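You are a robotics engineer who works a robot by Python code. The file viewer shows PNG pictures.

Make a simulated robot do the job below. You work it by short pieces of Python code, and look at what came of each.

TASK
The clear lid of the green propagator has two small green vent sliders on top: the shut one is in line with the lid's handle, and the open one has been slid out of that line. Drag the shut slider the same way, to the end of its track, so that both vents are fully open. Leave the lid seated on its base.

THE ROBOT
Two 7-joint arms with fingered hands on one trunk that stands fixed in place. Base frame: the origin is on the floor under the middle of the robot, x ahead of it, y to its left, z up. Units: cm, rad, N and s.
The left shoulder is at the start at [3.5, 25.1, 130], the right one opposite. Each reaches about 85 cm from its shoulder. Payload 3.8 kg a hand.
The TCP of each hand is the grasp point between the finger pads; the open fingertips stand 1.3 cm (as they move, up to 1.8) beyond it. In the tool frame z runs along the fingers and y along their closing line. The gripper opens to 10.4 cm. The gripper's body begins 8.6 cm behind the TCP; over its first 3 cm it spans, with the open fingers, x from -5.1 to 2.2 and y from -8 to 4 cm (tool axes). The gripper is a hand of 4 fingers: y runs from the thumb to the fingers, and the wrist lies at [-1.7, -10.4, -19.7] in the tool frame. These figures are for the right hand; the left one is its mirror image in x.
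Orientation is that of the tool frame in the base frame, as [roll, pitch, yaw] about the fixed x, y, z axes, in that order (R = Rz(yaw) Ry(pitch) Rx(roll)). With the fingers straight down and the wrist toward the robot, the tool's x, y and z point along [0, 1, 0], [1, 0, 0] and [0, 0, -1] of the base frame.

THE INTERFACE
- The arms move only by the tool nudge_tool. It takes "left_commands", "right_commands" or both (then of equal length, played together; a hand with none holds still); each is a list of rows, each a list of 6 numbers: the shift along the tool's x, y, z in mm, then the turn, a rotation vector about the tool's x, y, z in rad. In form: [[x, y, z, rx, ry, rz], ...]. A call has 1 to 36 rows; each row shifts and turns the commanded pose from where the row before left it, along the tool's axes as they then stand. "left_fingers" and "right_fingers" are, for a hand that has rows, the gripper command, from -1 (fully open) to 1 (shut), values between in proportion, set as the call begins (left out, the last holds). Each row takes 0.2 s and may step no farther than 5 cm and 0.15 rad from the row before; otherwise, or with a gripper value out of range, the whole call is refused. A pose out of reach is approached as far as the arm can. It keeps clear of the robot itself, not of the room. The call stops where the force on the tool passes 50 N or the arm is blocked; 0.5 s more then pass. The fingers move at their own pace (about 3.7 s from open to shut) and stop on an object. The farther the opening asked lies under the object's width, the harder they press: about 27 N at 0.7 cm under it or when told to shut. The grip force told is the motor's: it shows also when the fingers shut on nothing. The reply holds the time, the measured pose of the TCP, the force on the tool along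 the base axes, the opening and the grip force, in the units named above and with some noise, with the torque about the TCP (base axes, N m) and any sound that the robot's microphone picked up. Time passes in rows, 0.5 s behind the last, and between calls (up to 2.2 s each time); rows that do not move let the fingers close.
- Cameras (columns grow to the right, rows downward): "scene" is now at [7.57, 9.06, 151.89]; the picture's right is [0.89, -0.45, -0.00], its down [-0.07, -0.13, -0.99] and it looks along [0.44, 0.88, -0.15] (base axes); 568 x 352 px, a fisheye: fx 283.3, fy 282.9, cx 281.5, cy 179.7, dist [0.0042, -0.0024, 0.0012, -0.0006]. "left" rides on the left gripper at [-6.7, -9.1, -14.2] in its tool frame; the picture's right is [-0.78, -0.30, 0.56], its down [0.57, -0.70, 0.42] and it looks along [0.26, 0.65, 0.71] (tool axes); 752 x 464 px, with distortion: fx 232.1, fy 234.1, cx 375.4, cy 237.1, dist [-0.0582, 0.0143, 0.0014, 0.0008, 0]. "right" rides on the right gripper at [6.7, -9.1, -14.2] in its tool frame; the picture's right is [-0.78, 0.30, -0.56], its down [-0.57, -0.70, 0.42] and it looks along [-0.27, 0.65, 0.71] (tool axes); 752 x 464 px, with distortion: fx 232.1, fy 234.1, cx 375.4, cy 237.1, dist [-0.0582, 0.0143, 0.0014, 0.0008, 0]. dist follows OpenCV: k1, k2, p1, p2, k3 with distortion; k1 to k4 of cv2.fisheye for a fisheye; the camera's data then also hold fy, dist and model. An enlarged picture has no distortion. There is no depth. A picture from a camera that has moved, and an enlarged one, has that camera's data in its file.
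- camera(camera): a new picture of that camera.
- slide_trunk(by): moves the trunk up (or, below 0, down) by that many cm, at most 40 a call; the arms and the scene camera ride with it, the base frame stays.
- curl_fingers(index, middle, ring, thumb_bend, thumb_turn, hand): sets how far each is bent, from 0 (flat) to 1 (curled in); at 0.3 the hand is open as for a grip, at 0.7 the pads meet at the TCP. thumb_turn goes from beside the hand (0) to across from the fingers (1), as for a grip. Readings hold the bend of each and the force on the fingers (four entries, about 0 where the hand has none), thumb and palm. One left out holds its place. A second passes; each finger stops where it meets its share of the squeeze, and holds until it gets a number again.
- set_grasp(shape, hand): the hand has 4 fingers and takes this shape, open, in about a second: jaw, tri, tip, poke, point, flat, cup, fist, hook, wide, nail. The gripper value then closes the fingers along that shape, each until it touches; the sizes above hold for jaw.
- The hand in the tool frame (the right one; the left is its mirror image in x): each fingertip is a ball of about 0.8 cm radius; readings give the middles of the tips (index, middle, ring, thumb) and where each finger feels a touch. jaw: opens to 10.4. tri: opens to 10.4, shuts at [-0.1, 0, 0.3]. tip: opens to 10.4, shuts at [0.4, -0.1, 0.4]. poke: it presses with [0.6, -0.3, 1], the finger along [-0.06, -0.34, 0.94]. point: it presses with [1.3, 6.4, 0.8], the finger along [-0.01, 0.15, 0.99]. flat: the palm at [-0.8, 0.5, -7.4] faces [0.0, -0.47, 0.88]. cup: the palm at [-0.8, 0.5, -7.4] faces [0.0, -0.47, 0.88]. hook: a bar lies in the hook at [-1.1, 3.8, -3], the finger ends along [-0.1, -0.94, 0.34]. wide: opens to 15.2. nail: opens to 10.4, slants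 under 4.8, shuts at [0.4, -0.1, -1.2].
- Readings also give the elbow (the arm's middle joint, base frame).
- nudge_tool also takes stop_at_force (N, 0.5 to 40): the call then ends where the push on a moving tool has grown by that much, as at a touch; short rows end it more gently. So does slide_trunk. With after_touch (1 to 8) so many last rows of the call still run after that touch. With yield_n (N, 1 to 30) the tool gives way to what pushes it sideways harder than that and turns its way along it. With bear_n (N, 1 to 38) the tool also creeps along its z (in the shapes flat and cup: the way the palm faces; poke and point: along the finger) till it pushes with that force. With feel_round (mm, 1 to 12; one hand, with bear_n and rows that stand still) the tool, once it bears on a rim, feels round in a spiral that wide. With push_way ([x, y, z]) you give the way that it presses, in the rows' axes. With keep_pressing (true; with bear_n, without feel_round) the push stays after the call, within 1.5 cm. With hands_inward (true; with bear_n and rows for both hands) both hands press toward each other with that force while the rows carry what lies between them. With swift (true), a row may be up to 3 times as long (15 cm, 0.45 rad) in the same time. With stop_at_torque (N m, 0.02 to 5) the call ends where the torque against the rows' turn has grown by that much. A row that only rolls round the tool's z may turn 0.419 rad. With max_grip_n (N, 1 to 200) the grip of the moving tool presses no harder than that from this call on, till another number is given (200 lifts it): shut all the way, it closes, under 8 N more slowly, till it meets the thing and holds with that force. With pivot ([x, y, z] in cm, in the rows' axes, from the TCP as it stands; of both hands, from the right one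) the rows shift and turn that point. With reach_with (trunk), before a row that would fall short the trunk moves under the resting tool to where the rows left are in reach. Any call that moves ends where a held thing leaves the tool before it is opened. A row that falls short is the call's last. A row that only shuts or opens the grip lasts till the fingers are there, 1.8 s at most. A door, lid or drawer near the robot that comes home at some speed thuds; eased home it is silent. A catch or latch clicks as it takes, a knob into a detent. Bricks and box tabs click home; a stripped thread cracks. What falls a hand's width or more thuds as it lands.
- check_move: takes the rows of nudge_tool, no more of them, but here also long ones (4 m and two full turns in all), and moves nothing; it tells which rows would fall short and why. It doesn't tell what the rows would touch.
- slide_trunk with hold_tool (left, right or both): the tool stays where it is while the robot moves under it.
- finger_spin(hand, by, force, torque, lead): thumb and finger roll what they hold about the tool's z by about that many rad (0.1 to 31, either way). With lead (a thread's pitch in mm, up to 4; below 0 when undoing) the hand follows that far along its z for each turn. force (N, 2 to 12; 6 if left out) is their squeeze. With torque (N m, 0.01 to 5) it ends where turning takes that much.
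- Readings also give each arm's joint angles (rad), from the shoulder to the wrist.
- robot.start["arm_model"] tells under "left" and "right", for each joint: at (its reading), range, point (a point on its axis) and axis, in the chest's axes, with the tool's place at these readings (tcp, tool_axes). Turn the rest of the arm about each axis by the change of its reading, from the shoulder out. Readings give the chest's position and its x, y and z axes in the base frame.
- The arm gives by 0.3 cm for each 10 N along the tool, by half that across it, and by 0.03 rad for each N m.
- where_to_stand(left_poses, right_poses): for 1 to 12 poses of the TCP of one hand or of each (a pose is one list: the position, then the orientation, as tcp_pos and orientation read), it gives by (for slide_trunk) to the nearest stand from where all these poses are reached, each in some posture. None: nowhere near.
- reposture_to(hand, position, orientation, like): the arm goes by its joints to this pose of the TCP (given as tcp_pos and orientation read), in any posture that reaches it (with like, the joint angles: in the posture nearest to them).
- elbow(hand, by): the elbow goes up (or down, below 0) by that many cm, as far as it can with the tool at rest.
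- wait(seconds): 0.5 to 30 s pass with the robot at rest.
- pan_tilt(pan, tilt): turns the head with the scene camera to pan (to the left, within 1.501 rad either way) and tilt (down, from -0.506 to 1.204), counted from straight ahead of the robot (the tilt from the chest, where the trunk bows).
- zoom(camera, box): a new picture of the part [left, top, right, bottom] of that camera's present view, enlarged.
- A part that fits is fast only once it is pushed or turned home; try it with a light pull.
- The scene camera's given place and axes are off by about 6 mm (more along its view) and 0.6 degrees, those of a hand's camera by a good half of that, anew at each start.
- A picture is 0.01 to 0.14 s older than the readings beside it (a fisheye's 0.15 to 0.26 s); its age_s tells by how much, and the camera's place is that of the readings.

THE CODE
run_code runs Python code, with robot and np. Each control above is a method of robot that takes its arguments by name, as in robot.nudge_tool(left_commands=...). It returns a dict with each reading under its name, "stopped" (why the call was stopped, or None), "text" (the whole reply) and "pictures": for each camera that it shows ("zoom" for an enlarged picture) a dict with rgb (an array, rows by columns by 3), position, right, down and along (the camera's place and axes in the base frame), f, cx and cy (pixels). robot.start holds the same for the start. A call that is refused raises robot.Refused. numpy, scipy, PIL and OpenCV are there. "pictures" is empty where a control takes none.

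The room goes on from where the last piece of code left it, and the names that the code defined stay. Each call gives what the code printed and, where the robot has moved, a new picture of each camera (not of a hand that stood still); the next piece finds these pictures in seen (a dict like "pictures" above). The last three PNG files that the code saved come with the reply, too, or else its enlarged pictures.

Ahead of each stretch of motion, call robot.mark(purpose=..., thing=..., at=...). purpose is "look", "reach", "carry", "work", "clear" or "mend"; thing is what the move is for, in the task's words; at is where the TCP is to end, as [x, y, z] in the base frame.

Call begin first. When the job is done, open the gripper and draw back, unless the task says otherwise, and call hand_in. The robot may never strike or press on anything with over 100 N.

Request:
begin()

```text
The code runs in /workdir/runs/start0.
time: 0.0
left_tcp_pos: [32.85, 47.74, 129.28]
left_orientation: [3.141, 0.0, 1.575]
left_force: [0.4, 0.5, -0.2]
left_torque: [-0.03, 0.03, 0.02]
left_grip_width: 10.34
left_gripper_force: 0.1
left_shape: jaw
left_bend: [0.3, 0.3, 0.3, 0.3, 0.98]
left_finger forces: [0.0, 0.0, 0.1, 0.0, 0.1, 0.1]
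left_fingertips: [[-1.24, 5.9, 0.29], [1.12, 5.94, 0.38], [3.5, 5.99, 0.07], [-0.02, -5.98, 0.07]]
left_joint angles: [0.942, 2.079, -0.494, 2.105, 1.918, -1.169, 0.272]
left_elbow: [-6.5, 53.79, 141.02]
right_tcp_pos: [43.12, 3.54, 132.68]
right_orientation: [-3.14, 0.0, 1.57]
right_force: [0.6, 0.7, -0.6]
right_torque: [-0.01, -0.02, 0.02]
right_grip_width: 10.35
right_gripper_force: 0.1
right_shape: jaw
right_bend: [0.3, 0.3, 0.3, 0.3, 0.98]
right_finger forces: [0.0, 0.1, 0.0, 0.0, 0.0, 0.0]
right_fingertips: [[1.23, 5.89, 0.28], [-1.03, 5.98, 0.42], [-3.51, 5.84, 0.01], [0.05, -6.04, 0.12]]
right_joint angles: [2.742, 0.052, -2.101, 1.707, -1.091, 1.063, -1.747]
right_elbow: [18.56, -24.05, 158.89]
trunk travel left (down, up): [-45.1, 30.5]
chest position: [1.76, 0.15, 130.13]
chest axes: [[0.9992, 0.0003, -0.0411], [-0.0004, 1.0, -0.0016], [0.0411, 0.0016, 0.9992]]
head pan, tilt: [1.107, 0.148]
at 0 s; pictures: scene, right, left
```

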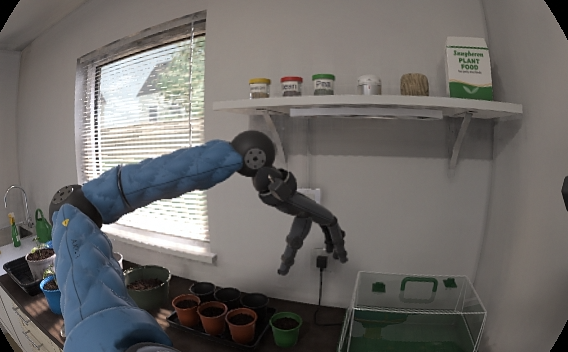

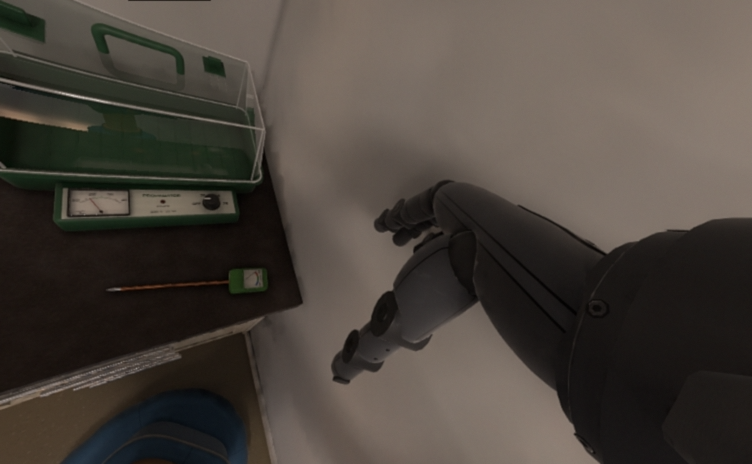

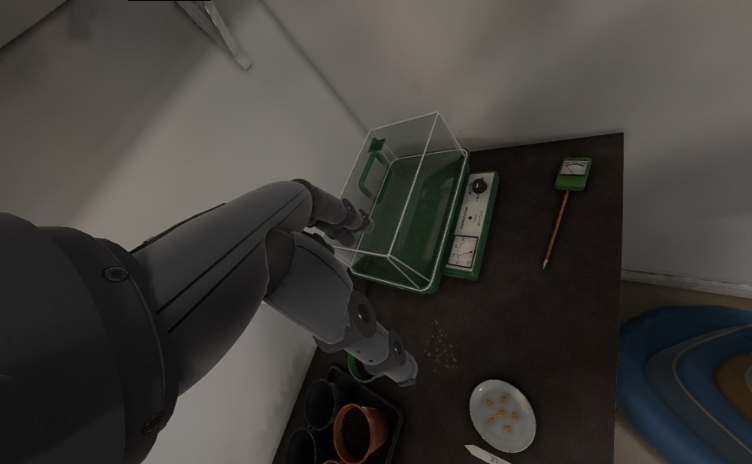

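```python
print(robot.start.keys())
for k,p in robot.start['pictures'].items():
    print(k,{a:b for a,b in p.items() if a!='rgb'})
print(robot.start['arm_model'])
r=robot.zoom(camera='scene',box=[335,250,495,350])
z1=r['pictures']['zoom']; print({a:b for a,b in z1.items() if a!='rgb'}, z1['rgb'].shape)
r=robot.zoom(camera='right',box=[0,0,300,200])
z2=r['pictures']['zoom']; print({a:b for a,b in z2.items() if a!='rgb'}, z2['rgb'].shape)
r=robot.zoom(camera='left',box=[300,100,520,300])
z3=r['pictures']['zoom']; print({a:b for a,b in z3.items() if a!='rgb'}, z3['rgb'].shape)
```

```text
dict_keys(['stopped', 'text', 'time', 'left_tcp_pos', 'left_orientation', 'left_force', 'left_torque', 'left_grip_width', 'left_gripper_force', 'left_shape', 'left_bend', 'left_finger forces', 'left_fingertips', 'left_joint angles', 'left_elbow', 'right_tcp_pos', 'right_orientation', 'right_force', 'right_torque', 'right_grip_width', 'right_gripper_force', 'right_shape', 'right_bend', 'right_finger forces', 'right_fingertips', 'right_joint angles', 'right_elbow', 'trunk travel left (down, up)', 'chest position', 'chest axes', 'head pan, tilt', 'pictures', 'arm_model'])
scene {'position': array([  7.57,   9.06, 151.89]), 'right': array([ 8.945e-01, -4.472e-01, -8.000e-04]), 'down': array([-0.0677, -0.1337, -0.9887]), 'along': array([ 0.442 ,  0.8844, -0.1498]), 'f': 283.3, 'cx': 281.5, 'cy': 179.7, 'fy': 282.9, 'dist': array([ 0.0042, -0.0024,  0.0012, -0.0006]), 'model': 'fisheye', 'age_s': 0.19}
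right {'position': array([ 33.96,  10.08, 146.99]), 'right': array([ 0.2977, -0.7752,  0.5571]), 'down': array([-0.7017, -0.5734, -0.423 ]), 'along': array([ 0.6474, -0.265 , -0.7147]), 'f': 232.1, 'cx': 375.4, 'cy': 237.1, 'fy': 234.1, 'dist': array([-0.0582,  0.0143,  0.0014,  0.0008,  0.    ]), 'model': 'radial', 'age_s': 0.051}
left {'position': array([ 23.79,  40.92, 143.47]), 'right': array([-0.295 , -0.777 , -0.5561]), 'down': array([-0.7026,  0.5708, -0.4248]), 'along': array([ 0.6475,  0.2654, -0.7144]), 'f': 232.1, 'cx': 375.4, 'cy': 237.1, 'fy': 234.1, 'dist': array([-0.0582,  0.0143,  0.0014,  0.0008,  0.    ]), 'model': 'radial', 'age_s': 0.042}
{'left': {'at': [0.94283, 2.07816, -0.4934, 2.10452, 1.91742, -1.1692, 0.27175], 'range': [[-1.15192, 2.96706], [-0.40143, 2.56563], [-2.56563, 2.56563], [0.03491, 2.51327], [-2.86234, 2.86234], [-2.00713, 2.00713], [-3.00197, 3.00197]], 'point': [[1.77, 17.95, 0.11], [1.77, 24.85, 0.12], [-2.04, 33.3, 2.88], [-8.4, 53.7, 10.74], [0.77, 53.91, 14.65], [19.66, 48.91, 19.92], [23.15, 48.93, 15.67]], 'axis': [[0.0001, -1.0, -0.0016], [0.5861, -0.0013, 0.8102], [0.3937, -0.8736, -0.2861], [0.3462, 0.4293, -0.8342], [-0.9334, 0.247, -0.2602], [-0.2064, -0.9629, -0.1738], [-0.6351, -0.0033, 0.7724]], 'slides': [False, False, False, False, False, False, False], 'tcp': [30.92, 47.31, 0.72], 'tool_axes': [[-0.0011, 1.0, 0.0034], [0.9991, 0.0009, 0.0423], [0.0423, 0.0035, -0.9991]]}, 'right': {'at': [2.74174, 0.05288, -2.10103, 1.70606, -1.09066, 1.06343, -1.74795], 'range': [[-1.15192, 2.96706], [-0.40143, 2.56563], [-2.56563, 2.56563], [0.03491, 2.51327], [-2.86234, 2.86234], [-2.00713, 2.00713], [-3.00197, 3.00197]], 'point': [[1.77, -18.37, 0.05], [1.77, -25.28, 0.04], [5.52, -25.8, 8.94], [15.69, -24.48, 29.26], [21.08, -16.09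, 29.27], [29.73, 1.34, 23.7], [33.22, 1.35, 19.45]], 'axis': [[0.0001, -1.0, -0.0016], [0.9218, 0.0007, -0.3877], [0.3872, -0.0543, 0.9204], [-0.7849, 0.5044, 0.3599], [0.4271, 0.8612, -0.2755], [-0.7607, 0.1775, -0.6244], [0.6348, 0.0021, -0.7727]], 'slides': [False, False, False, False, False, False, False], 'tcp': [40.98, 3.07, 4.5], 'tool_axes': [[-0.0004, 1.0, 0.0025], [0.9991, 0.0002, 0.0419], [0.0419, 0.0025, -0.9991]]}}
{'position': array([  7.57,   9.06, 151.89]), 'right': array([ 8.945e-01, -4.472e-01, -8.000e-04]), 'down': array([-0.0677, -0.1337, -0.9887]), 'along': array([ 0.442 ,  0.8844, -0.1498]), 'f': 613.3, 'cx': -119.9, 'cy': -69.6, 'age_s': 0.19} (568, 568, 3)
{'position': array([ 33.96,  10.08, 146.99]), 'right': array([ 0.2977, -0.7752,  0.5571]), 'down': array([-0.7017, -0.5734, -0.423 ]), 'along': array([ 0.6474, -0.265 , -0.7147]), 'f': 497.3, 'cx': 881.7, 'cy': 538.4, 'age_s': 0.051} (459, 752, 3)
{'position': array([ 23.79,  40.92, 143.47]), 'right': array([-0.295 , -0.777 , -0.5561]), 'down': array([-0.7026,  0.5708, -0.4248]), 'along': array([ 0.6475,  0.2654, -0.7144]), 'f': 518.8, 'cx': 294.8, 'cy': 316.3, 'age_s': 0.042} (459, 752, 3)
at 0 s; pictures: 002_zoom.png, 003_zoom.png, 004_zoom.png
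```

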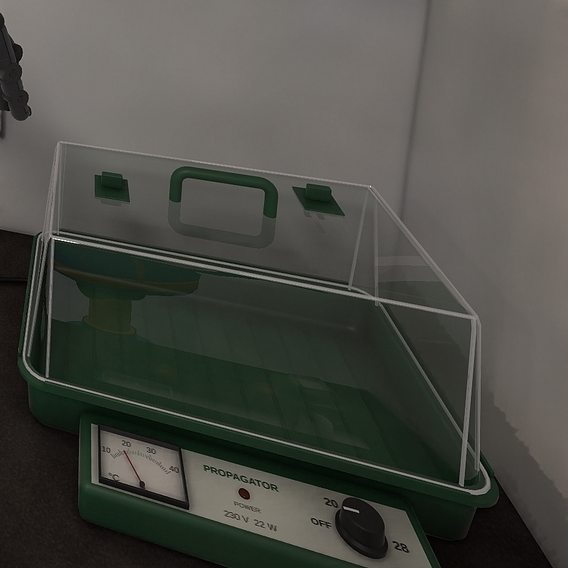

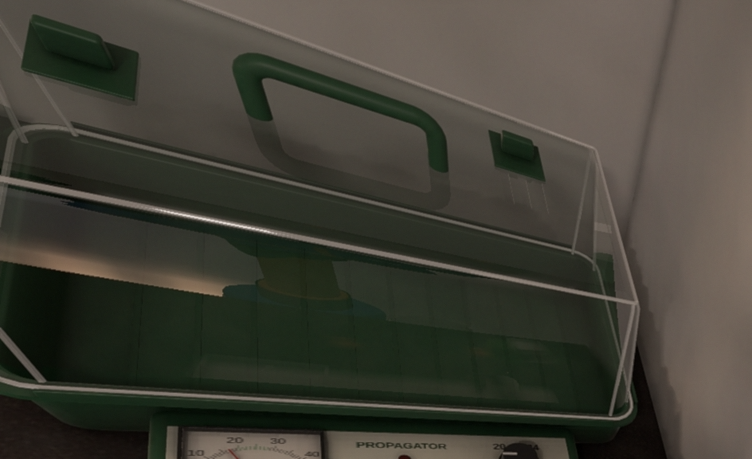

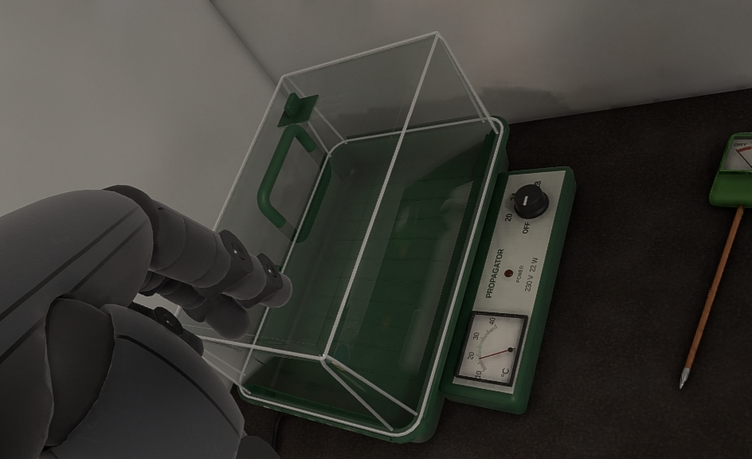

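```python
from PIL import Image
import cv2
def Z(cam,box,name,gain=1.8):
    p=robot.zoom(camera=cam,box=box)['pictures']['zoom']
    im=np.clip((p['rgb']/255.)**0.7*255*gain/1.5,0,255).astype(np.uint8)
    Image.fromarray(im).save(name+'.png')
    print(name,{a:b for a,b in p.items() if a!='rgb'},p['rgb'].shape)
    return p
s1=Z('scene',[355,250,485,330],'s1')
r1=Z('right',[0,0,110,80],'r1')
r2=Z('right',[165,35,275,115],'r2')
```

```text
s1 {'position': array([  7.57,   9.06, 151.89]), 'right': array([ 8.945e-01, -4.472e-01, -8.000e-04]), 'down': array([-0.0677, -0.1337, -0.9887]), 'along': array([ 0.442 ,  0.8844, -0.1498]), 'f': 783.5, 'cx': -212.4, 'cy': -106.5, 'age_s': 0.19} (568, 568, 3)
r1 {'position': array([ 33.96,  10.08, 146.99]), 'right': array([ 0.2977, -0.7752,  0.5571]), 'down': array([-0.7017, -0.5734, -0.423 ]), 'along': array([ 0.6474, -0.265 , -0.7147]), 'f': 1217.9, 'cx': 2144.7, 'cy': 1315.5, 'age_s': 0.051} (459, 752, 3)
r2 {'position': array([ 33.96,  10.08, 146.99]), 'right': array([ 0.2977, -0.7752,  0.5571]), 'down': array([-0.7017, -0.5734, -0.423 ]), 'along': array([ 0.6474, -0.265 , -0.7147]), 'f': 1186.0, 'cx': 1214.3, 'cy': 1095.5, 'age_s': 0.051} (459, 752, 3)
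at 0 s; pictures: s1.png, r1.png, r2.png
```

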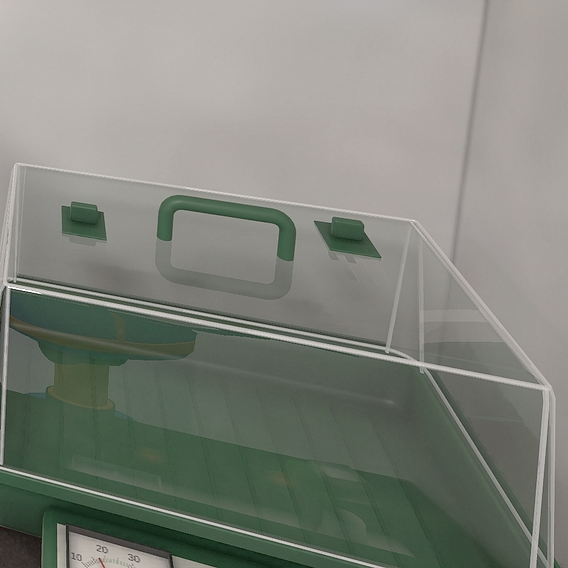

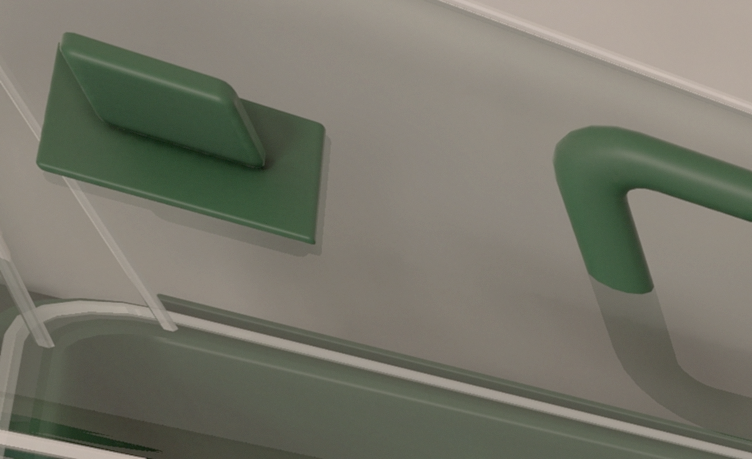

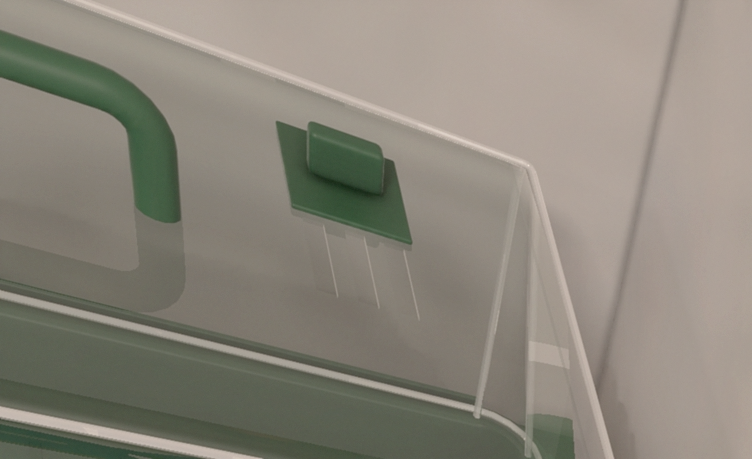

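```python
s2=Z('scene',[360,265,410,310],'s2')
s3=Z('scene',[425,262,475,307],'s3')
l1=Z('left',[345,115,425,205],'l1')
```

```text
s2 {'position': array([  7.57,   9.06, 151.89]), 'right': array([ 8.945e-01, -4.472e-01, -8.000e-04]), 'down': array([-0.0677, -0.1337, -0.9887]), 'along': array([ 0.442 ,  0.8844, -0.1498]), 'f': 2118.9, 'cx': -586.6, 'cy': -623.1, 'age_s': 0.19} (568, 568, 3)
s3 {'position': array([  7.57,   9.06, 151.89]), 'right': array([ 8.945e-01, -4.472e-01, -8.000e-04]), 'down': array([-0.0677, -0.1337, -0.9887]), 'along': array([ 0.442 ,  0.8844, -0.1498]), 'f': 1799.1, 'cx': -1029.9, 'cy': -538.1, 'age_s': 0.19} (568, 568, 3)
l1 {'position': array([ 23.79,  40.92, 143.47]), 'right': array([-0.295 , -0.777 , -0.5561]), 'down': array([-0.7026,  0.5708, -0.4248]), 'along': array([ 0.6475,  0.2654, -0.7144]), 'f': 1162.3, 'cx': 327.0, 'cy': 618.2, 'age_s': 0.042} (459, 752, 3)
at 0 s; pictures: s2.png, s3.png, l1.png
```

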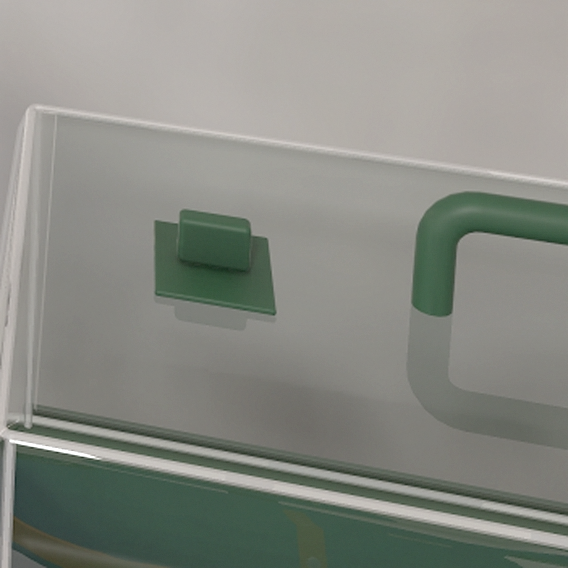

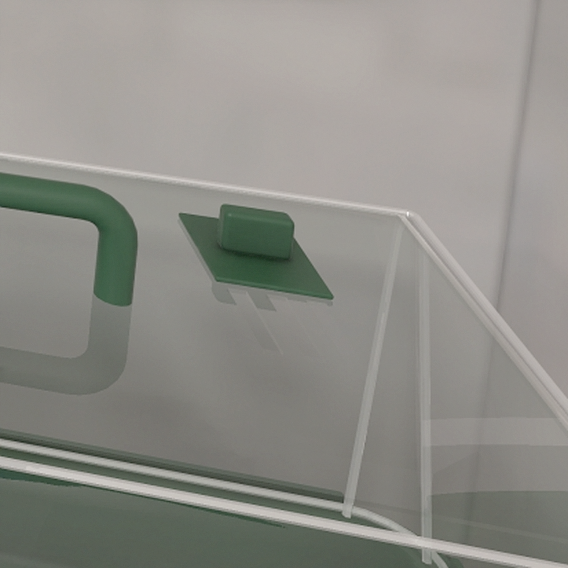

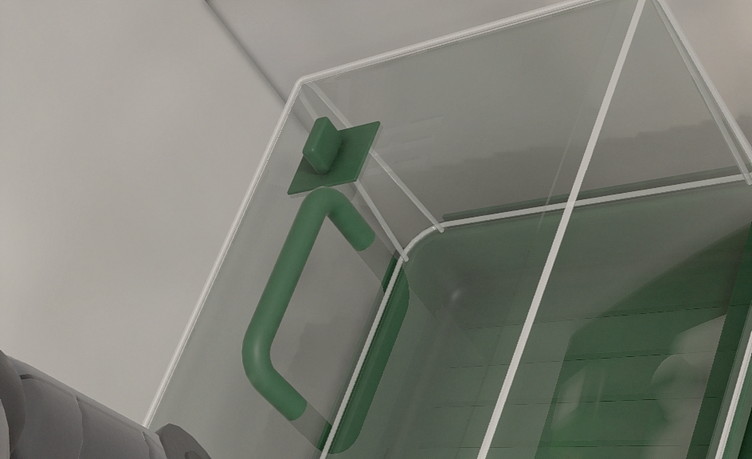

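```python
np.set_printoptions(precision=2,suppress=True,linewidth=150)
def ray(p,uv):
    d=p['along']+p['right']*(uv[0]-p['cx'])/p['f']+p['down']*(uv[1]-p['cy'])/p.get('fy',p['f'])
    return np.array(p['position'],float),d/np.linalg.norm(d)
def tri(*obs):
    A=np.zeros((3,3));b=np.zeros(3);R=[]
    for p,uv in obs:
        o,d=ray(p,uv);M=np.eye(3)-np.outer(d,d);A+=M;b+=M@o;R.append((o,M))
    X=np.linalg.solve(A,b)
    return X,np.array([np.linalg.norm(M@(X-o)) for o,M in R])
def onz(p,uv,z):
    o,d=ray(p,uv);return o+d*(z-o[2])/d[2]
P={
'Lplate FL':[(s2,(155,293)),(r1,(38,165))],
'Lplate FR':[(s2,(276,313)),(r1,(315,242))],
'Lplate BR':[(s2,(267,238)),(r1,(325,124))],
'Lplate BL':[(s2,(154,220)),(r1,(58,44))],
'Ltab topL':[(s2,(180,211)),(r1,(65,35))],
'Ltab topR':[(s2,(249,221)),(r1,(231,86))],
'Ltab botR':[(s2,(251,272)),(r1,(264,167))],
'handle Lfoot':[(s2,(432,310)),(r1,(620,280))],
'handle Rfoot':[(s3,(113,300)),(r2,(158,214)),(l1,(365,243))],
'Rplate FL':[(s3,(216,280)),(r2,(292,207)),(l1,(357,180))],
'Rplate FR':[(s3,(333,297)),(r2,(412,243)),(l1,(380,121))],
'Rplate BL':[(s3,(179,213)),(r2,(276,121)),(l1,(288,193))],
'lid BR':[(s3,(408,214)),(r2,(529,165)),(l1,(301,80))],
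'lid FR':[(z1,(476,318)),(z2,(637,303)),(z3,(437,33))],
'lid FL':[(z1,(50,236)),(z3,(325,359))],
}
for k,v in P.items():
    print(k,*tri(*v))
```

```text
Lplate FL [ 54.67  52.35 114.07] [0.39 0.39]
Lplate FR [ 57.01  49.82 114.16] [0.4 0.4]
Lplate BR [ 59.99  52.83 114.19] [0.41 0.41]
Lplate BL [ 57.46  55.13 114.25] [0.43 0.43]
Ltab topL [ 56.79  53.49 115.6 ] [0.42 0.42]
Ltab topR [ 58.18  52.02 115.67] [0.41 0.41]
Ltab botR [ 57.73  51.46 114.43] [0.38 0.38]
handle Lfoot [ 61.46  47.92 114.1 ] [0.37 0.37]
handle Rfoot [ 69.74  43.63 112.17] [0.79 0.5  0.38]
Rplate FL [ 73.72  42.37 112.48] [0.79 0.45 0.39]
Rplate FR [ 76.34  39.92 112.48] [0.8  0.47 0.38]
Rplate BL [ 76.85  45.49 112.52] [0.82 0.46 0.41]
lid BR [ 85.71  41.93 111.96] [0.81 0.43 0.41]
lid FR [ 71.73  27.69 111.81] [0.73 0.45 0.36]
lid FL [ 47.02  51.4  112.58] [0.52 0.52]
at 0 s; pictures: none, as the robot has not moved
```

```python
s4=Z('scene',[265,205,365,290],'s4')
l2=Z('left',[420,150,620,300],'l2')
r3=Z('right',[30,150,320,330],'r3')
```

```text
s4 {'position': array([  7.57,   9.06, 151.89]), 'right': array([ 0.89, -0.45, -0.  ]), 'down': array([-0.07, -0.13, -0.99]), 'along': array([ 0.44,  0.88, -0.15]), 'f': 1488.1, 'cx': 91.2, 'cy': -98.4, 'age_s': 0.19} (568, 568, 3)
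l2 {'position': array([ 23.79,  40.92, 143.47]), 'right': array([-0.29, -0.78, -0.56]), 'down': array([-0.7 ,  0.57, -0.42]), 'along': array([ 0.65,  0.27, -0.71]), 'f': 679.5, 'cx': -67.1, 'cy': 268.1, 'age_s': 0.042} (459, 752, 3)
r3 {'position': array([ 33.96,  10.08, 146.99]), 'right': array([ 0.3 , -0.78,  0.56]), 'down': array([-0.7 , -0.57, -0.42]), 'along': array([ 0.65, -0.27, -0.71]), 'f': 559.8, 'cx': 886.0, 'cy': 224.4, 'age_s': 0.051} (459, 752, 3)
at 0 s; pictures: s4.png, l2.png, r3.png
```

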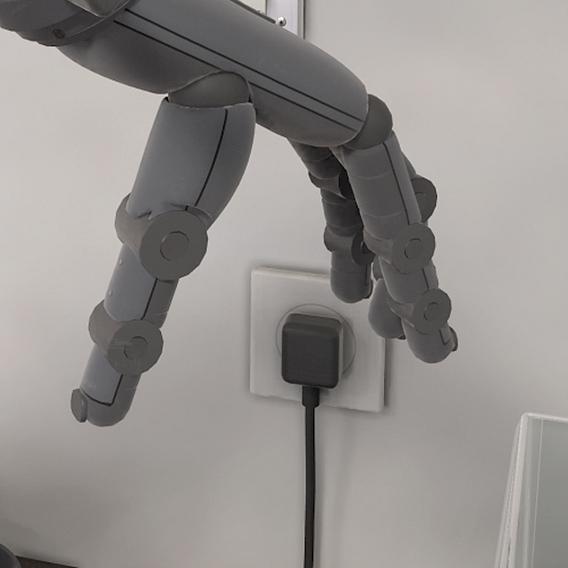

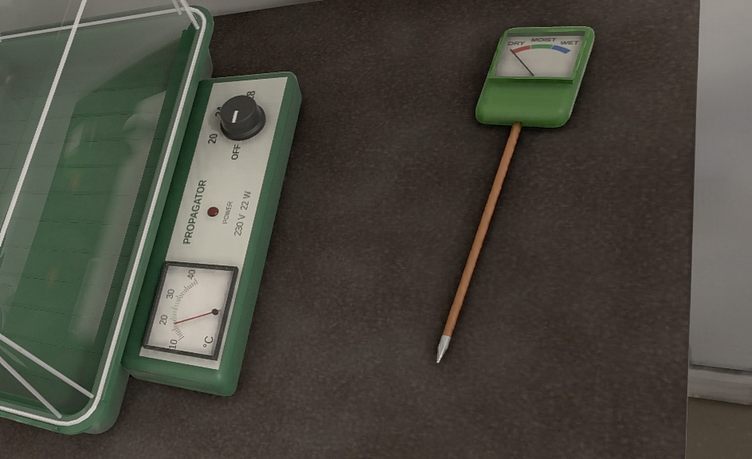

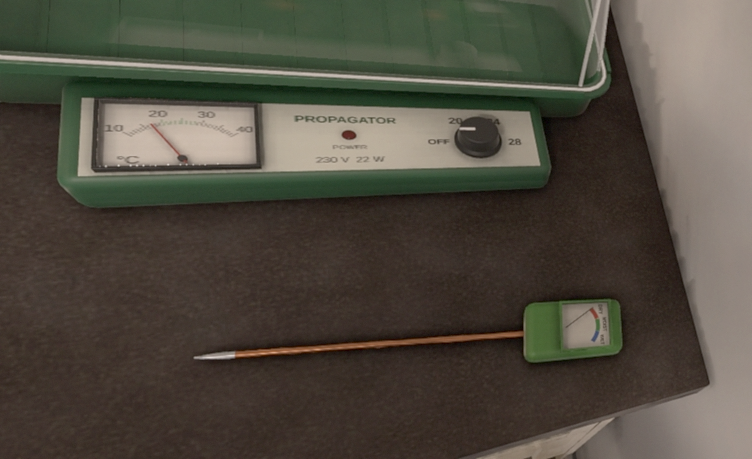

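```python
from scipy.optimize import least_squares
from scipy.spatial.transform import Rotation as Rot
for p in (z1,s1,s2,s3,s4): p['cam']=0
for p in (z2,r1,r2,r3): p['cam']=1
for p in (z3,l1,l2): p['cam']=2
P['led']=[(z1,(244.5,493.5)),(r3,(348.5,134.5)),(l2,(213,212))]
P['pivot']=[(z1,(142,484.5)),(r3,(182.5,159)),(l2,(215.5,312))]
P['probe']=[(r3,(194,358)),(l2,(438,362))]
P['lid BL']=[(s2,(32,107))]
st=robot.start
RL=Rot.from_euler('xyz',st['left_orientation']).as_matrix()
tips=np.array(st['left_tcp_pos'])+np.array(st['left_fingertips'])@RL.T
known=[(tips[3],s4,(104,402)),(tips[0],s4,(430,340)),(tips[2],s4,(351,283))]
def proj(p,X,c=np.zeros(6)):
    Rm=np.array([p['right'],p['down'],p['along']])
    v=Rm@(X-p['position'])-c[:3]
    v=Rot.from_rotvec(c[3:]).apply(v)
    return np.array([p['cx']+p['f']*v[0]/v[2],p['cy']+p.get('fy',p['f'])*v[1]/v[2]])
for X,p,uv in known: print(proj(p,X),uv)
def BA(P,known):
    names=[k for k in P if len(P[k])>1]
    X0=np.array([tri(*P[k])[0] for k in names])
    sig=np.array([[.4,.4,.7,.007,.007,.007],[.25,.25,.4,.004,.004,.004],[.25,.25,.4,.004,.004,.004]])
    def res(x):
        C=x[:18].reshape(3,6);X=x[18:].reshape(-1,3);r=list((C/sig).ravel())
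        for k,Xi in zip(names,X):
            for p,uv in P[k]:
                r+=list((proj(p,Xi,C[p['cam']])-uv)/1.5)
        for Xi,p,uv in known: r+=list((proj(p,Xi,C[p['cam']])-uv)/5)
        zs=np.array([Xi[2] for k,Xi in zip(names,X) if 'plate' in k]);r+=list((zs-zs.mean())/.05)
        zs=np.array([Xi[2] for k,Xi in zip(names,X) if 'lid' in k]);r+=list((zs-zs.mean())/.1)
        return np.array(r)
    s=least_squares(res,np.r_[np.zeros(18),X0.ravel()],loss='soft_l1')
    C=s.x[:18].reshape(3,6);print(s.cost,len(s.fun));print(C[:,:3],np.degrees(C[:,3:]))
    return C,dict(zip(names,s.x[18:].reshape(-1,3)))
C,X=BA(P,known)
for k in X: print(k,X[k],[ (proj(p,X[k],C[p['cam']])-uv).round(1) for p,uv in P[k]])
```

```text
[ 91.35 416.66] (104, 402)
[421.03 360.24] (430, 340)
[339.55 301.64] (351, 283)
6.36838142989446 122
[[-0.19  0.17 -0.19]
 [ 0.03 -0.22  0.1 ]
 [ 0.13 -0.16  0.05]] [[ 0.35  0.18 -0.33]
 [ 0.02 -0.01 -0.07]
 [-0.12 -0.06  0.03]]
Lplate FL [ 55.88  54.18 112.25] [array([ 0.4, -0.3]), array([-0.2,  0.2])]
Lplate FR [ 58.41  51.64 112.25] [array([0.5, 0.3]), array([-0.2, -0.2])]
Lplate BR [ 61.53  54.81 112.26] [array([ 0.2, -0.3]), array([-0.1,  0.1])]
Lplate BL [ 58.9   57.25 112.28] [array([-0.8,  1. ]), array([ 0.4, -0.4])]
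Ltab topL [ 58.12  55.41 113.8 ] [array([0.1, 0.4]), array([ 0. , -0.2])]
Ltab topR [ 59.61  53.93 113.83] [array([0.1, 0.4]), array([ 0. , -0.2])]
Ltab botR [ 59.13  53.33 112.56] [array([-0.2, -1.4]), array([-0. ,  0.7])]
handle Lfoot [ 63.18  49.79 112.06] [array([-0.2, -1. ]), array([0. , 0.7])]
handle Rfoot [ 69.7   43.54 111.92] [array([-0.8,  0.1]), array([ 0.7, -0.8]), array([1.4, 0.2])]
Rplate FL [ 73.65  42.28 112.26] [array([0.1, 0. ]), array([-0.2, -0.1]), array([ 0. , -0.1])]
Rplate FR [ 76.24  39.82 112.26] [array([-0.2,  0.3]), array([ 0.2, -0.4]), array([0.3, 0. ])]
Rplate BL [ 76.79  45.41 112.27] [array([-0.7,  0.1]), array([0.5, 0.3]), array([-0.2, -0. ])]
lid BR [ 85.54  41.82 111.75] [array([ 1.1, -0.1]), array([-1. ,  0.5]), array([-0.9,  0.3])]
lid FR [ 71.54  27.59 111.7 ] [array([ 0.4, -0.2]), array([-0.7, -0.5]), array([ 0.4, -0.4])]
lid FL [ 47.17  51.53 111.76] [array([0.2, 0.8]), array([-0.5,  0.1])]
led [54.99 35.19 95.25] [array([-0.5,  0.1]), array([0.1, 0.3]), array([-0.2, -0.5])]
pivot [47.69 39.6  95.33] [array([0.1, 0.5]), array([-0.2, -0.2]), array([-0.1, -0.2])]
probe [38.3  30.53 92.05] [array([-0. ,  0.1]), array([-0.1, -0.1])]
at 0 s; pictures: none, as the robot has not moved
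```

```python
v=np.array([.701,.713,0]);v/=np.linalg.norm(v);u=np.array([v[1],-v[0],0])
Lc=np.mean([X[k] for k in X if k.startswith('Lplate')],0);Rc=(X['Rplate FR']+X['Rplate BL'])/2
print(Lc,Lc@u,Lc@v,Rc@u,Rc@v)
robot.mark(purpose='reach',thing='shut vent slider',at=[56.8,52.6,113.5])
r=robot.set_grasp(shape='poke',hand='left')
print(r['text'])
s5=Z('scene',[255,185,365,290],'s5')
```

```text
[ 58.68  54.47 112.26] 3.6547049307171626 79.98170103248509 24.687008130128106 84.02829488326145
time: 1.6
left_tcp_pos: [32.82, 47.61, 129.19]
left_orientation: [-3.14, 0.0, 1.575]
left_force: [0.3, 0.3, 0.0]
left_torque: [-0.02, -0.01, -0.04]
left_grip_width: 0.02
left_gripper_force: 0.1
left_shape: poke
left_bend: [0.72, 0.91, 0.91, 1.0, 0.84]
left_finger forces: [0.0, 0.0, 0.0, 0.1, 0.0, 0.0]
left_fingertips: [[-0.7, -0.13, 0.28], [1.2, -0.32, -4.3], [3.03, -0.69, -4.84], [-1.73, 0.19, -3.44]]
left_joint angles: [0.942, 2.079, -0.492, 2.105, 1.918, -1.169, 0.274]
left_elbow: [-6.33, 54.09, 141.02]
right_tcp_pos: [43.07, 3.55, 132.66]
right_orientation: [-3.139, 0.002, 1.57]
right_force: [-0.4, -0.4, 0.2]
right_torque: [-0.01, 0.0, -0.02]
right_grip_width: 10.35
right_gripper_force: 0.0
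right_shape: jaw
right_bend: [0.3, 0.3, 0.3, 0.3, 0.98]
right_finger forces: [0.0, 0.0, 0.0, 0.0, 0.1, 0.0]
right_fingertips: [[1.23, 5.89, 0.28], [-1.03, 5.98, 0.42], [-3.51, 5.84, 0.01], [0.05, -6.04, 0.12]]
right_joint angles: [2.742, 0.052, -2.1, 1.705, -1.089, 1.065, -1.749]
right_elbow: [18.56, -24.05, 158.89]
trunk travel left (down, up): [-45.1, 30.5]
chest position: [1.75, 0.15, 130.13]
chest axes: [[0.9992, -0.0001, -0.041], [0.0, 1.0, -0.0016], [0.041, 0.0016, 0.9992]]
head pan, tilt: [1.107, 0.148]
s5 {'position': array([  7.56,   9.06, 151.89]), 'right': array([ 0.89, -0.45, -0.  ]), 'down': array([-0.07, -0.13, -0.99]), 'along': array([ 0.44,  0.88, -0.15]), 'f': 1354.7, 'cx': 133.9, 'cy': -16.0, 'age_s': 0.184} (568, 568, 3)
at 2 s; pictures: scene, left, s5.png
```

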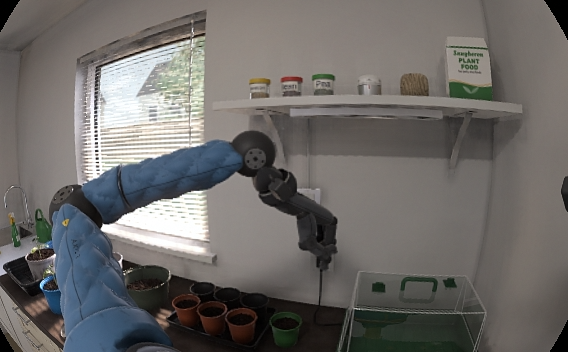

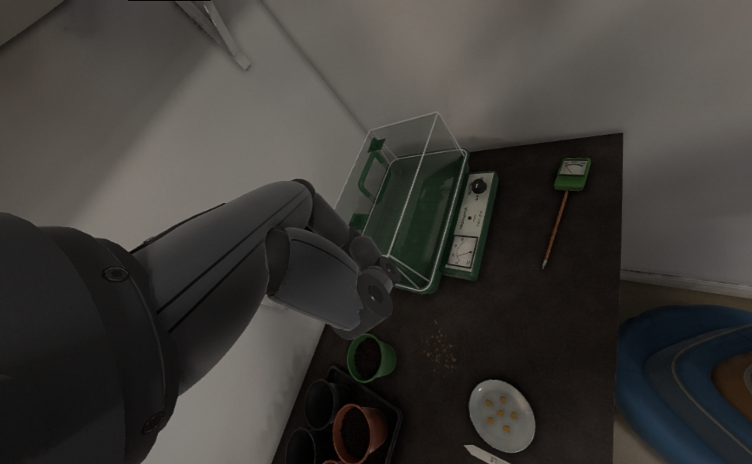

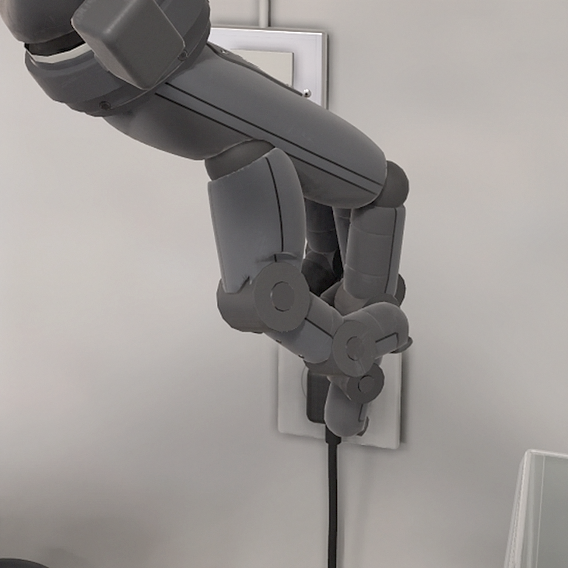

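```python
last=r
l3=Z('left',[320,195,430,305],'l3',2.2)
s6=Z('scene',[305,240,341,276],'s6',2.2)
def pose(r,h='left'):
    return np.array(r[h+'_tcp_pos'],float),Rot.from_euler('xyz',r[h+'_orientation']).as_matrix()
tipT=np.array([-0.7,-0.13,0.28])
def Rgoal(tilt):
    R0=np.column_stack([-u,v,[0,0,-1]])
    return R0@Rot.from_rotvec([-tilt,0,0]).as_matrix()
def rows_from(p0,R0,poses):
    rows=[];p,R=p0,R0
    for q,Q in poses:
        rows.append([*(R.T@(q-p)*10),*Rot.from_matrix(R.T@Q).as_rotvec()]);p,R=q,Q
    return [[float(a) for a in x] for x in rows]
p0,R0=pose(last)
for tilt in (0,0.2,0.35):
    Rg=Rgoal(tilt);print(tilt,Rg@np.array([.06,-.34,.94]),np.linalg.det(Rg))
    tipg=Lc-v*2.8;tipg[2]=116
    pg=tipg-Rg@tipT
    rows=rows_from(p0,R0,[(pg,Rg),(pg+[0,0,-2.6],Rg),(pg+[0,0,-2.6]+v*6,Rg)])
    print(robot.check_move(left_commands=rows)['text'])
print(proj(l3,p0+R0@tipT,C[2]),proj(s6,p0+R0@tipT,C[0]))
for k in X:
    if k[0]=='L':print(k,proj(l3,X[k],C[2]))
```

```text
l3 {'position': array([ 23.8 ,  40.88, 143.47]), 'right': array([-0.3 , -0.78, -0.56]), 'down': array([-0.7 ,  0.57, -0.42]), 'along': array([ 0.65,  0.26, -0.72]), 'f': 969.3, 'cx': 377.7, 'cy': 175.6, 'age_s': 0.036} (459, 752, 3)
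s6 {'position': array([  7.56,   9.06, 151.89]), 'right': array([ 0.89, -0.45, -0.  ]), 'down': array([-0.07, -0.13, -0.99]), 'along': array([ 0.44,  0.88, -0.15]), 'f': 2118.9, 'cx': -40.5, 'cy': -326.9, 'age_s': 0.184} (568, 568, 3)
0 [-0.28 -0.2  -0.94] 1.0
every row is in reach
left fingertips at the last pose, as now bent (base frame): [[60.9, 56.7, 113.6], [59.5, 57.8, 118.2], [57.8, 58.9, 118.7], [61.9, 56.1, 117.3]]
0.2 [-0.15 -0.06 -0.99] 1.0000000000000004
every row is in reach
left fingertips at the last pose, as now bent (base frame): [[60.9, 56.7, 113.6], [58.8, 57.2, 118.1], [57.1, 58.2, 118.5], [61.4, 55.6, 117.3]]
0.35 [-0.04  0.04 -1.  ] 0.9999999999999999
every row is in reach
left fingertips at the last pose, as now bent (base frame): [[60.9, 56.7, 113.6], [58.4, 56.7, 117.9], [56.6, 57.7, 118.2], [61.0, 55.2, 117.2]]
[411.57 371.37] [222.01 351.33]
Lplate FL [322.25 145.69]
Lplate FR [348.38  80.56]
Lplate BR [284.84  78.44]
Lplate BL [260.49 139.87]
Ltab topL [272.14 114.69]
Ltab topR [287.51  76.74]
Ltab botR [314.62  88.43]
at 2 s; pictures: scene, l3.png, s6.png
```

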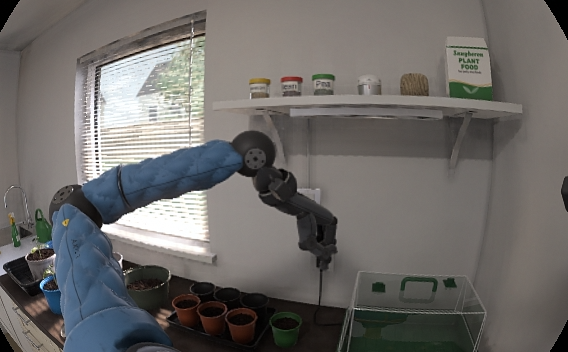

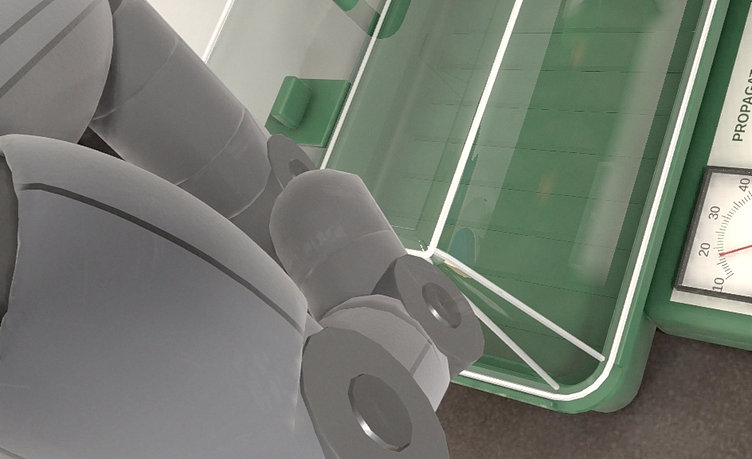

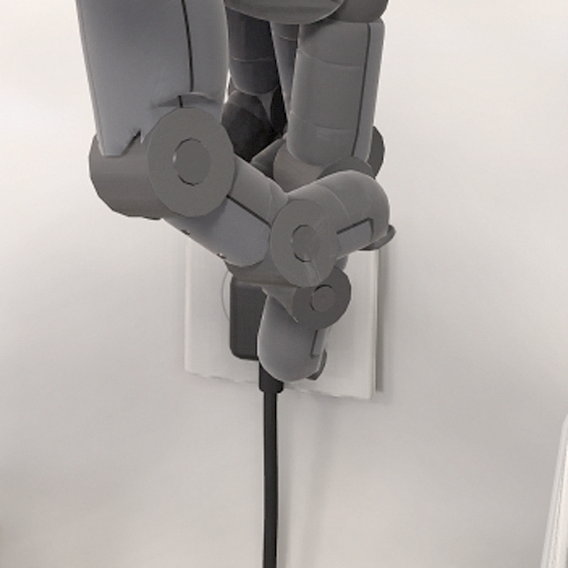

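```python
def fix(p,cam):
    c=C[cam];Rm=np.array([p['right'],p['down'],p['along']]);q=dict(p)
    q['position']=p['position']+Rm.T@c[:3]
    Rn=Rot.from_rotvec(c[3:]).as_matrix()@Rm
    q['right'],q['down'],q['along']=Rn
    return q
for a,b in [((381,410),(191,161)),((440,304),(305,243)),((322,222),(355,205))]:
    Y,e=tri((fix(l3,2),a),(fix(s6,0),b));print(R0.T@(Y-p0),e)
r=robot.camera(camera='scene');print(r['text'])
s7=Z('scene',[265,205,365,290],'s7')
print([proj(s7,p0+R0@np.array(t),C[0]) for t in last['left_fingertips']])
```

```text
[-2.76 -3.1  -5.36] [0.64 0.64]
[-3.08 -0.54 -2.99] [0.83 0.83]
[-1.43  2.31 -2.65] [0.65 0.65]
taken
s7 {'position': array([  7.56,   9.06, 151.89]), 'right': array([ 0.89, -0.45, -0.  ]), 'down': array([-0.07, -0.13, -0.99]), 'along': array([ 0.44,  0.88, -0.15]), 'f': 1488.1, 'cx': 91.2, 'cy': -98.4, 'age_s': 0.184} (568, 568, 3)
[array([275.56, 377.92]), array([240.52, 225.06]), array([202.46, 194.07]), array([303.92, 278.77])]
at 2 s; pictures: s7.png
```

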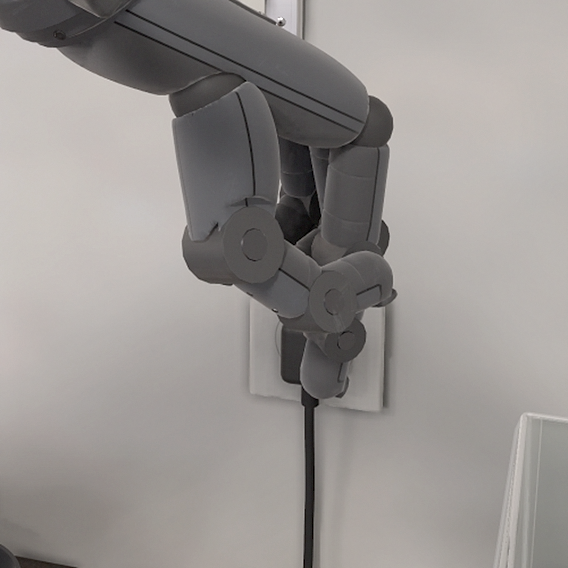

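```python
Rg=Rgoal(0.0)
tipg=Lc-v*3.2;tipg[2]=115.2
pg=tipg-Rg@tipT
n=14
rv=Rot.from_matrix(R0.T@Rg).as_rotvec()
mid=pg-v*6+np.array([0,0,7.])
poses=[]
for i in range(1,n+1):
    t=i/n;s=t*t*(3-2*t)
    poses.append(((1-s)**2*p0+2*s*(1-s)*mid+s*s*pg,R0@Rot.from_rotvec(rv*s).as_matrix()))
rows=rows_from(p0,R0,poses)
print(max(np.linalg.norm(x[:3]) for x in rows),robot.check_move(left_commands=rows)['text'])
robot.mark(purpose='reach',thing='shut vent slider',at=[float(a) for a in pg])
last=robot.nudge_tool(left_commands=rows)
print(last['text'])
def tipnow(r):
    p,R=pose(r);return p+R@np.array(r['left_fingertips'][0])
print(pg,tipnow(last),tipg)
s8=Z('scene',[355,260,405,310],'s8',2.0)
r4=Z('right',[0,0,90,70],'r4',2.0)
l4=Z('left',[300,190,450,330],'l4',2.2)
T=tipnow(last)
print(proj(s8,T,C[0]),proj(r4,T,C[1]),proj(l4,T,C[2]))
```

```text
31.924112954651775 every row is in reach
left fingertips at the last pose, as now bent (base frame): [[56.4, 52.2, 115.4], [55.0, 53.3, 120.0], [53.3, 54.3, 120.5], [57.4, 51.6, 119.1]]
time: 5.6
left_tcp_pos: [55.88, 52.69, 115.71]
left_orientation: [3.136, 0.002, 2.359]
left_force: [0.9, 0.3, -0.2]
left_torque: [-0.02, -0.04, -0.01]
left_grip_width: 0.02
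left_gripper_force: 0.0
left_shape: poke
left_bend: [0.71, 0.93, 0.95, 1.0, 1.0]
left_finger forces: [0.0, 0.1, 0.0, 0.1, 0.0, 0.1]
left_fingertips: [[-0.75, 0.03, 0.27], [1.11, -0.33, -4.58], [2.92, -0.69, -5.41], [-0.68, -0.29, -4.02]]
left_joint angles: [-0.613, 2.281, 0.297, 1.543, 1.484, -0.895, 1.347]
left_elbow: [18.83, 48.82, 145.72]
right_tcp_pos: [43.07, 3.54, 132.66]
right_orientation: [-3.139, 0.002, 1.57]
right_force: [0.7, -0.6, 0.4]
right_torque: [0.04, 0.01, -0.01]
right_grip_width: 10.35
right_gripper_force: 0.1
right_shape: jaw
right_bend: [0.3, 0.3, 0.3, 0.3, 0.98]
right_finger forces: [0.0, 0.1, 0.0, 0.1, 0.0, 0.0]
right_fingertips: [[1.23, 5.89, 0.28], [-1.03, 5.98, 0.42], [-3.51, 5.84, 0.01], [0.05, -6.04, 0.12]]
right_joint angles: [2.744, 0.052, -2.098, 1.709, -1.089, 1.065, -1.745]
right_elbow: [18.29, -24.07, 158.73]
left joints allow a turn about the tool's z of: [1.745, -1.222]
trunk travel left (down, up): [-45.1, 30.5]
chest position: [1.76, 0.18, 130.01]
chest axes: [[0.9991, -0.0001, -0.0419], [0.0, 1.0, -0.0015], [0.0419, 0.0015, 0.9991]]
head pan, tilt: [1.107, 0.148]
[ 56.03  52.77 115.48] [ 56.43  52.18 115.44] [ 56.44  52.19 115.2 ]
s8 {'position': array([  7.71,   9.03, 151.9 ]), 'right': array([ 0.89, -0.45, -0.  ]), 'down': array([-0.07, -0.13, -0.99]), 'along': array([ 0.44,  0.88, -0.15]), 'f': 2118.9, 'cx': -539.6, 'cy': -597.3, 'age_s': 0.193} (568, 568, 3)
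r4 {'position': array([ 33.93,  10.1 , 146.98]), 'right': array([ 0.3 , -0.77,  0.56]), 'down': array([-0.7 , -0.57, -0.42]), 'along': array([ 0.65, -0.27, -0.72]), 'f': 1394.7, 'cx': 2459.0, 'cy': 1500.2, 'age_s': 0.053} (459, 752, 3)
l4 {'position': array([ 54.34,  41.35, 129.86]), 'right': array([ 0.34, -0.76, -0.56]), 'down': array([-0.9 , -0.09, -0.43]), 'along': array([ 0.27,  0.65, -0.71]), 'f': 757.5, 'cx': 377.5, 'cy': 154.0, 'age_s': 0.044} (459, 752, 3)
[265.53 251.66] [106.62  74.79] [394.83 303.34]
at 6 s; pictures: scene, left, s8.png, r4.png, l4.png
```

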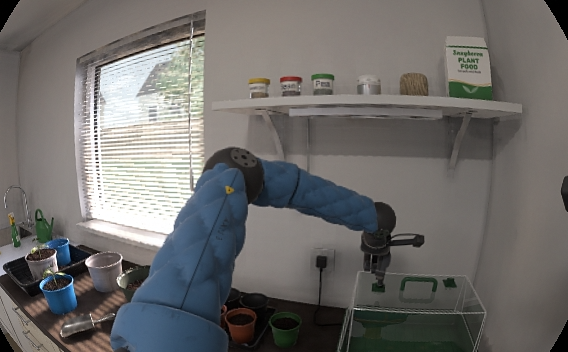

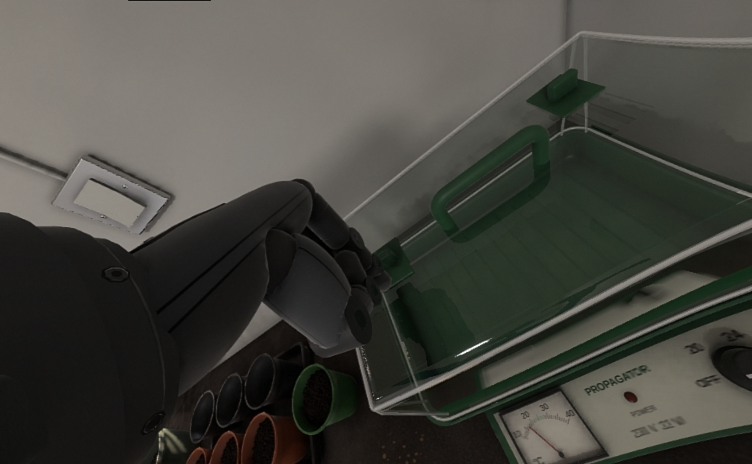

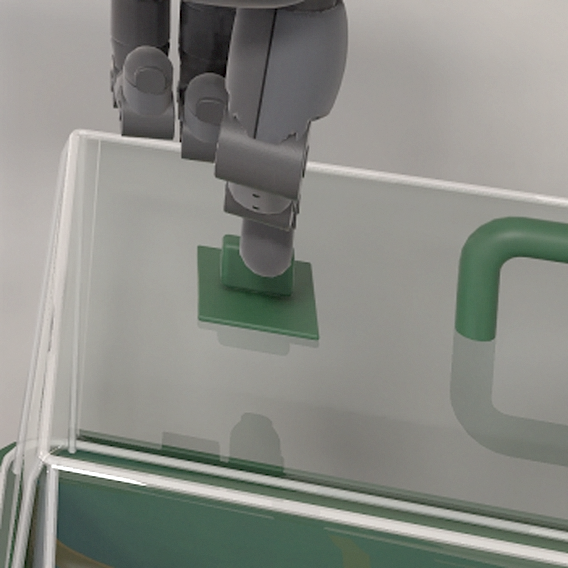

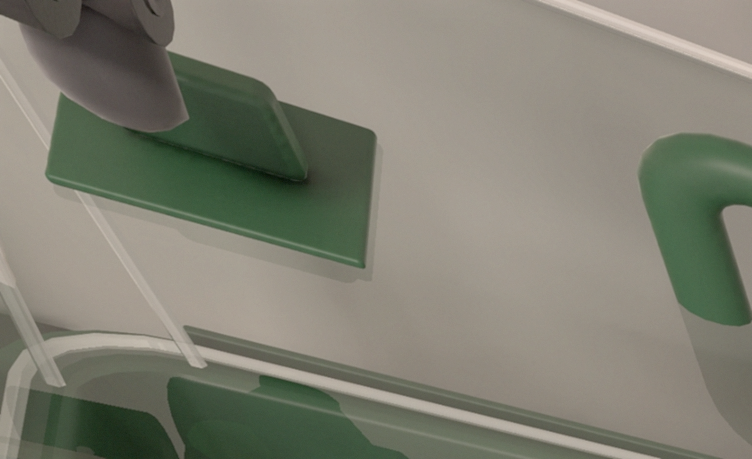

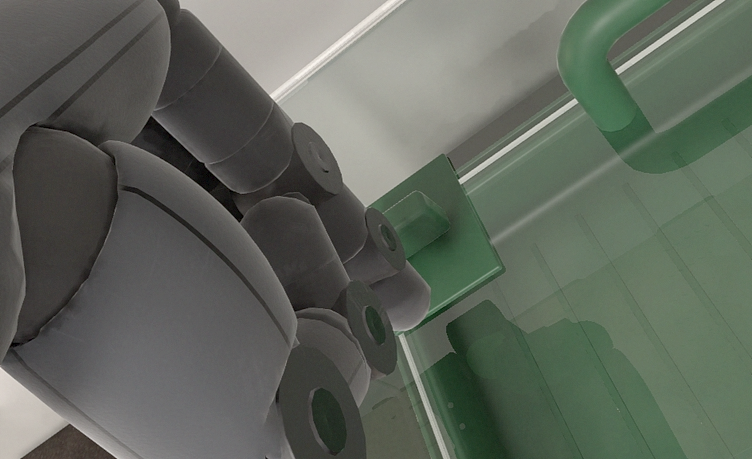

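```python
l4['cam']=2;s8['cam']=0;r4['cam']=1
for k in ['Lplate FR','Lplate BR','Ltab topR','Ltab botR','handle Lfoot']: print(k,proj(l4,X[k],C[2]))
l5=Z('left',[505,40,625,130],'l5',2.2);l5['cam']=2
for k in ['Rplate FL','Rplate FR','Rplate BL']: print(k,proj(l5,X[k],C[2]))
l6=Z('left',[355,225,435,300],'l6',2.4);l6['cam']=2
for k in ['Lplate FR','Lplate BR','Ltab topR','Ltab botR']: print(k,proj(l6,X[k],C[2]))
print(proj(l6,T,C[2]))
```

```text
Lplate FR [499.68 272.26]
Lplate BR [441.15 156.  ]
Ltab topR [416.42 197.02]
Ltab botR [450.86 232.97]
handle Lfoot [614.47 121.69]
l5 {'position': array([ 54.34,  41.35, 129.86]), 'right': array([ 0.34, -0.76, -0.56]), 'down': array([-0.9 , -0.09, -0.43]), 'along': array([ 0.27,  0.65, -0.71]), 'f': 1074.3, 'cx': -546.0, 'cy': 965.2, 'age_s': 0.044} (459, 752, 3)
Rplate FL [365.57 399.97]
Rplate FR [580.32 242.52]
Rplate BL [176.66 319.16]
l6 {'position': array([ 54.34,  41.35, 129.86]), 'right': array([ 0.34, -0.76, -0.56]), 'down': array([-0.9 , -0.09, -0.43]), 'along': array([ 0.27,  0.65, -0.71]), 'f': 1424.0, 'cx': 254.9, 'cy': 73.8, 'age_s': 0.044} (459, 752, 3)
Lplate FR [484.59 296.11]
Lplate BR [374.55  77.56]
Ltab topR [328.07 154.66]
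Ltab botR [392.8  222.25]
[287.49 354.54]
at 6 s; pictures: l5.png, l6.png
```

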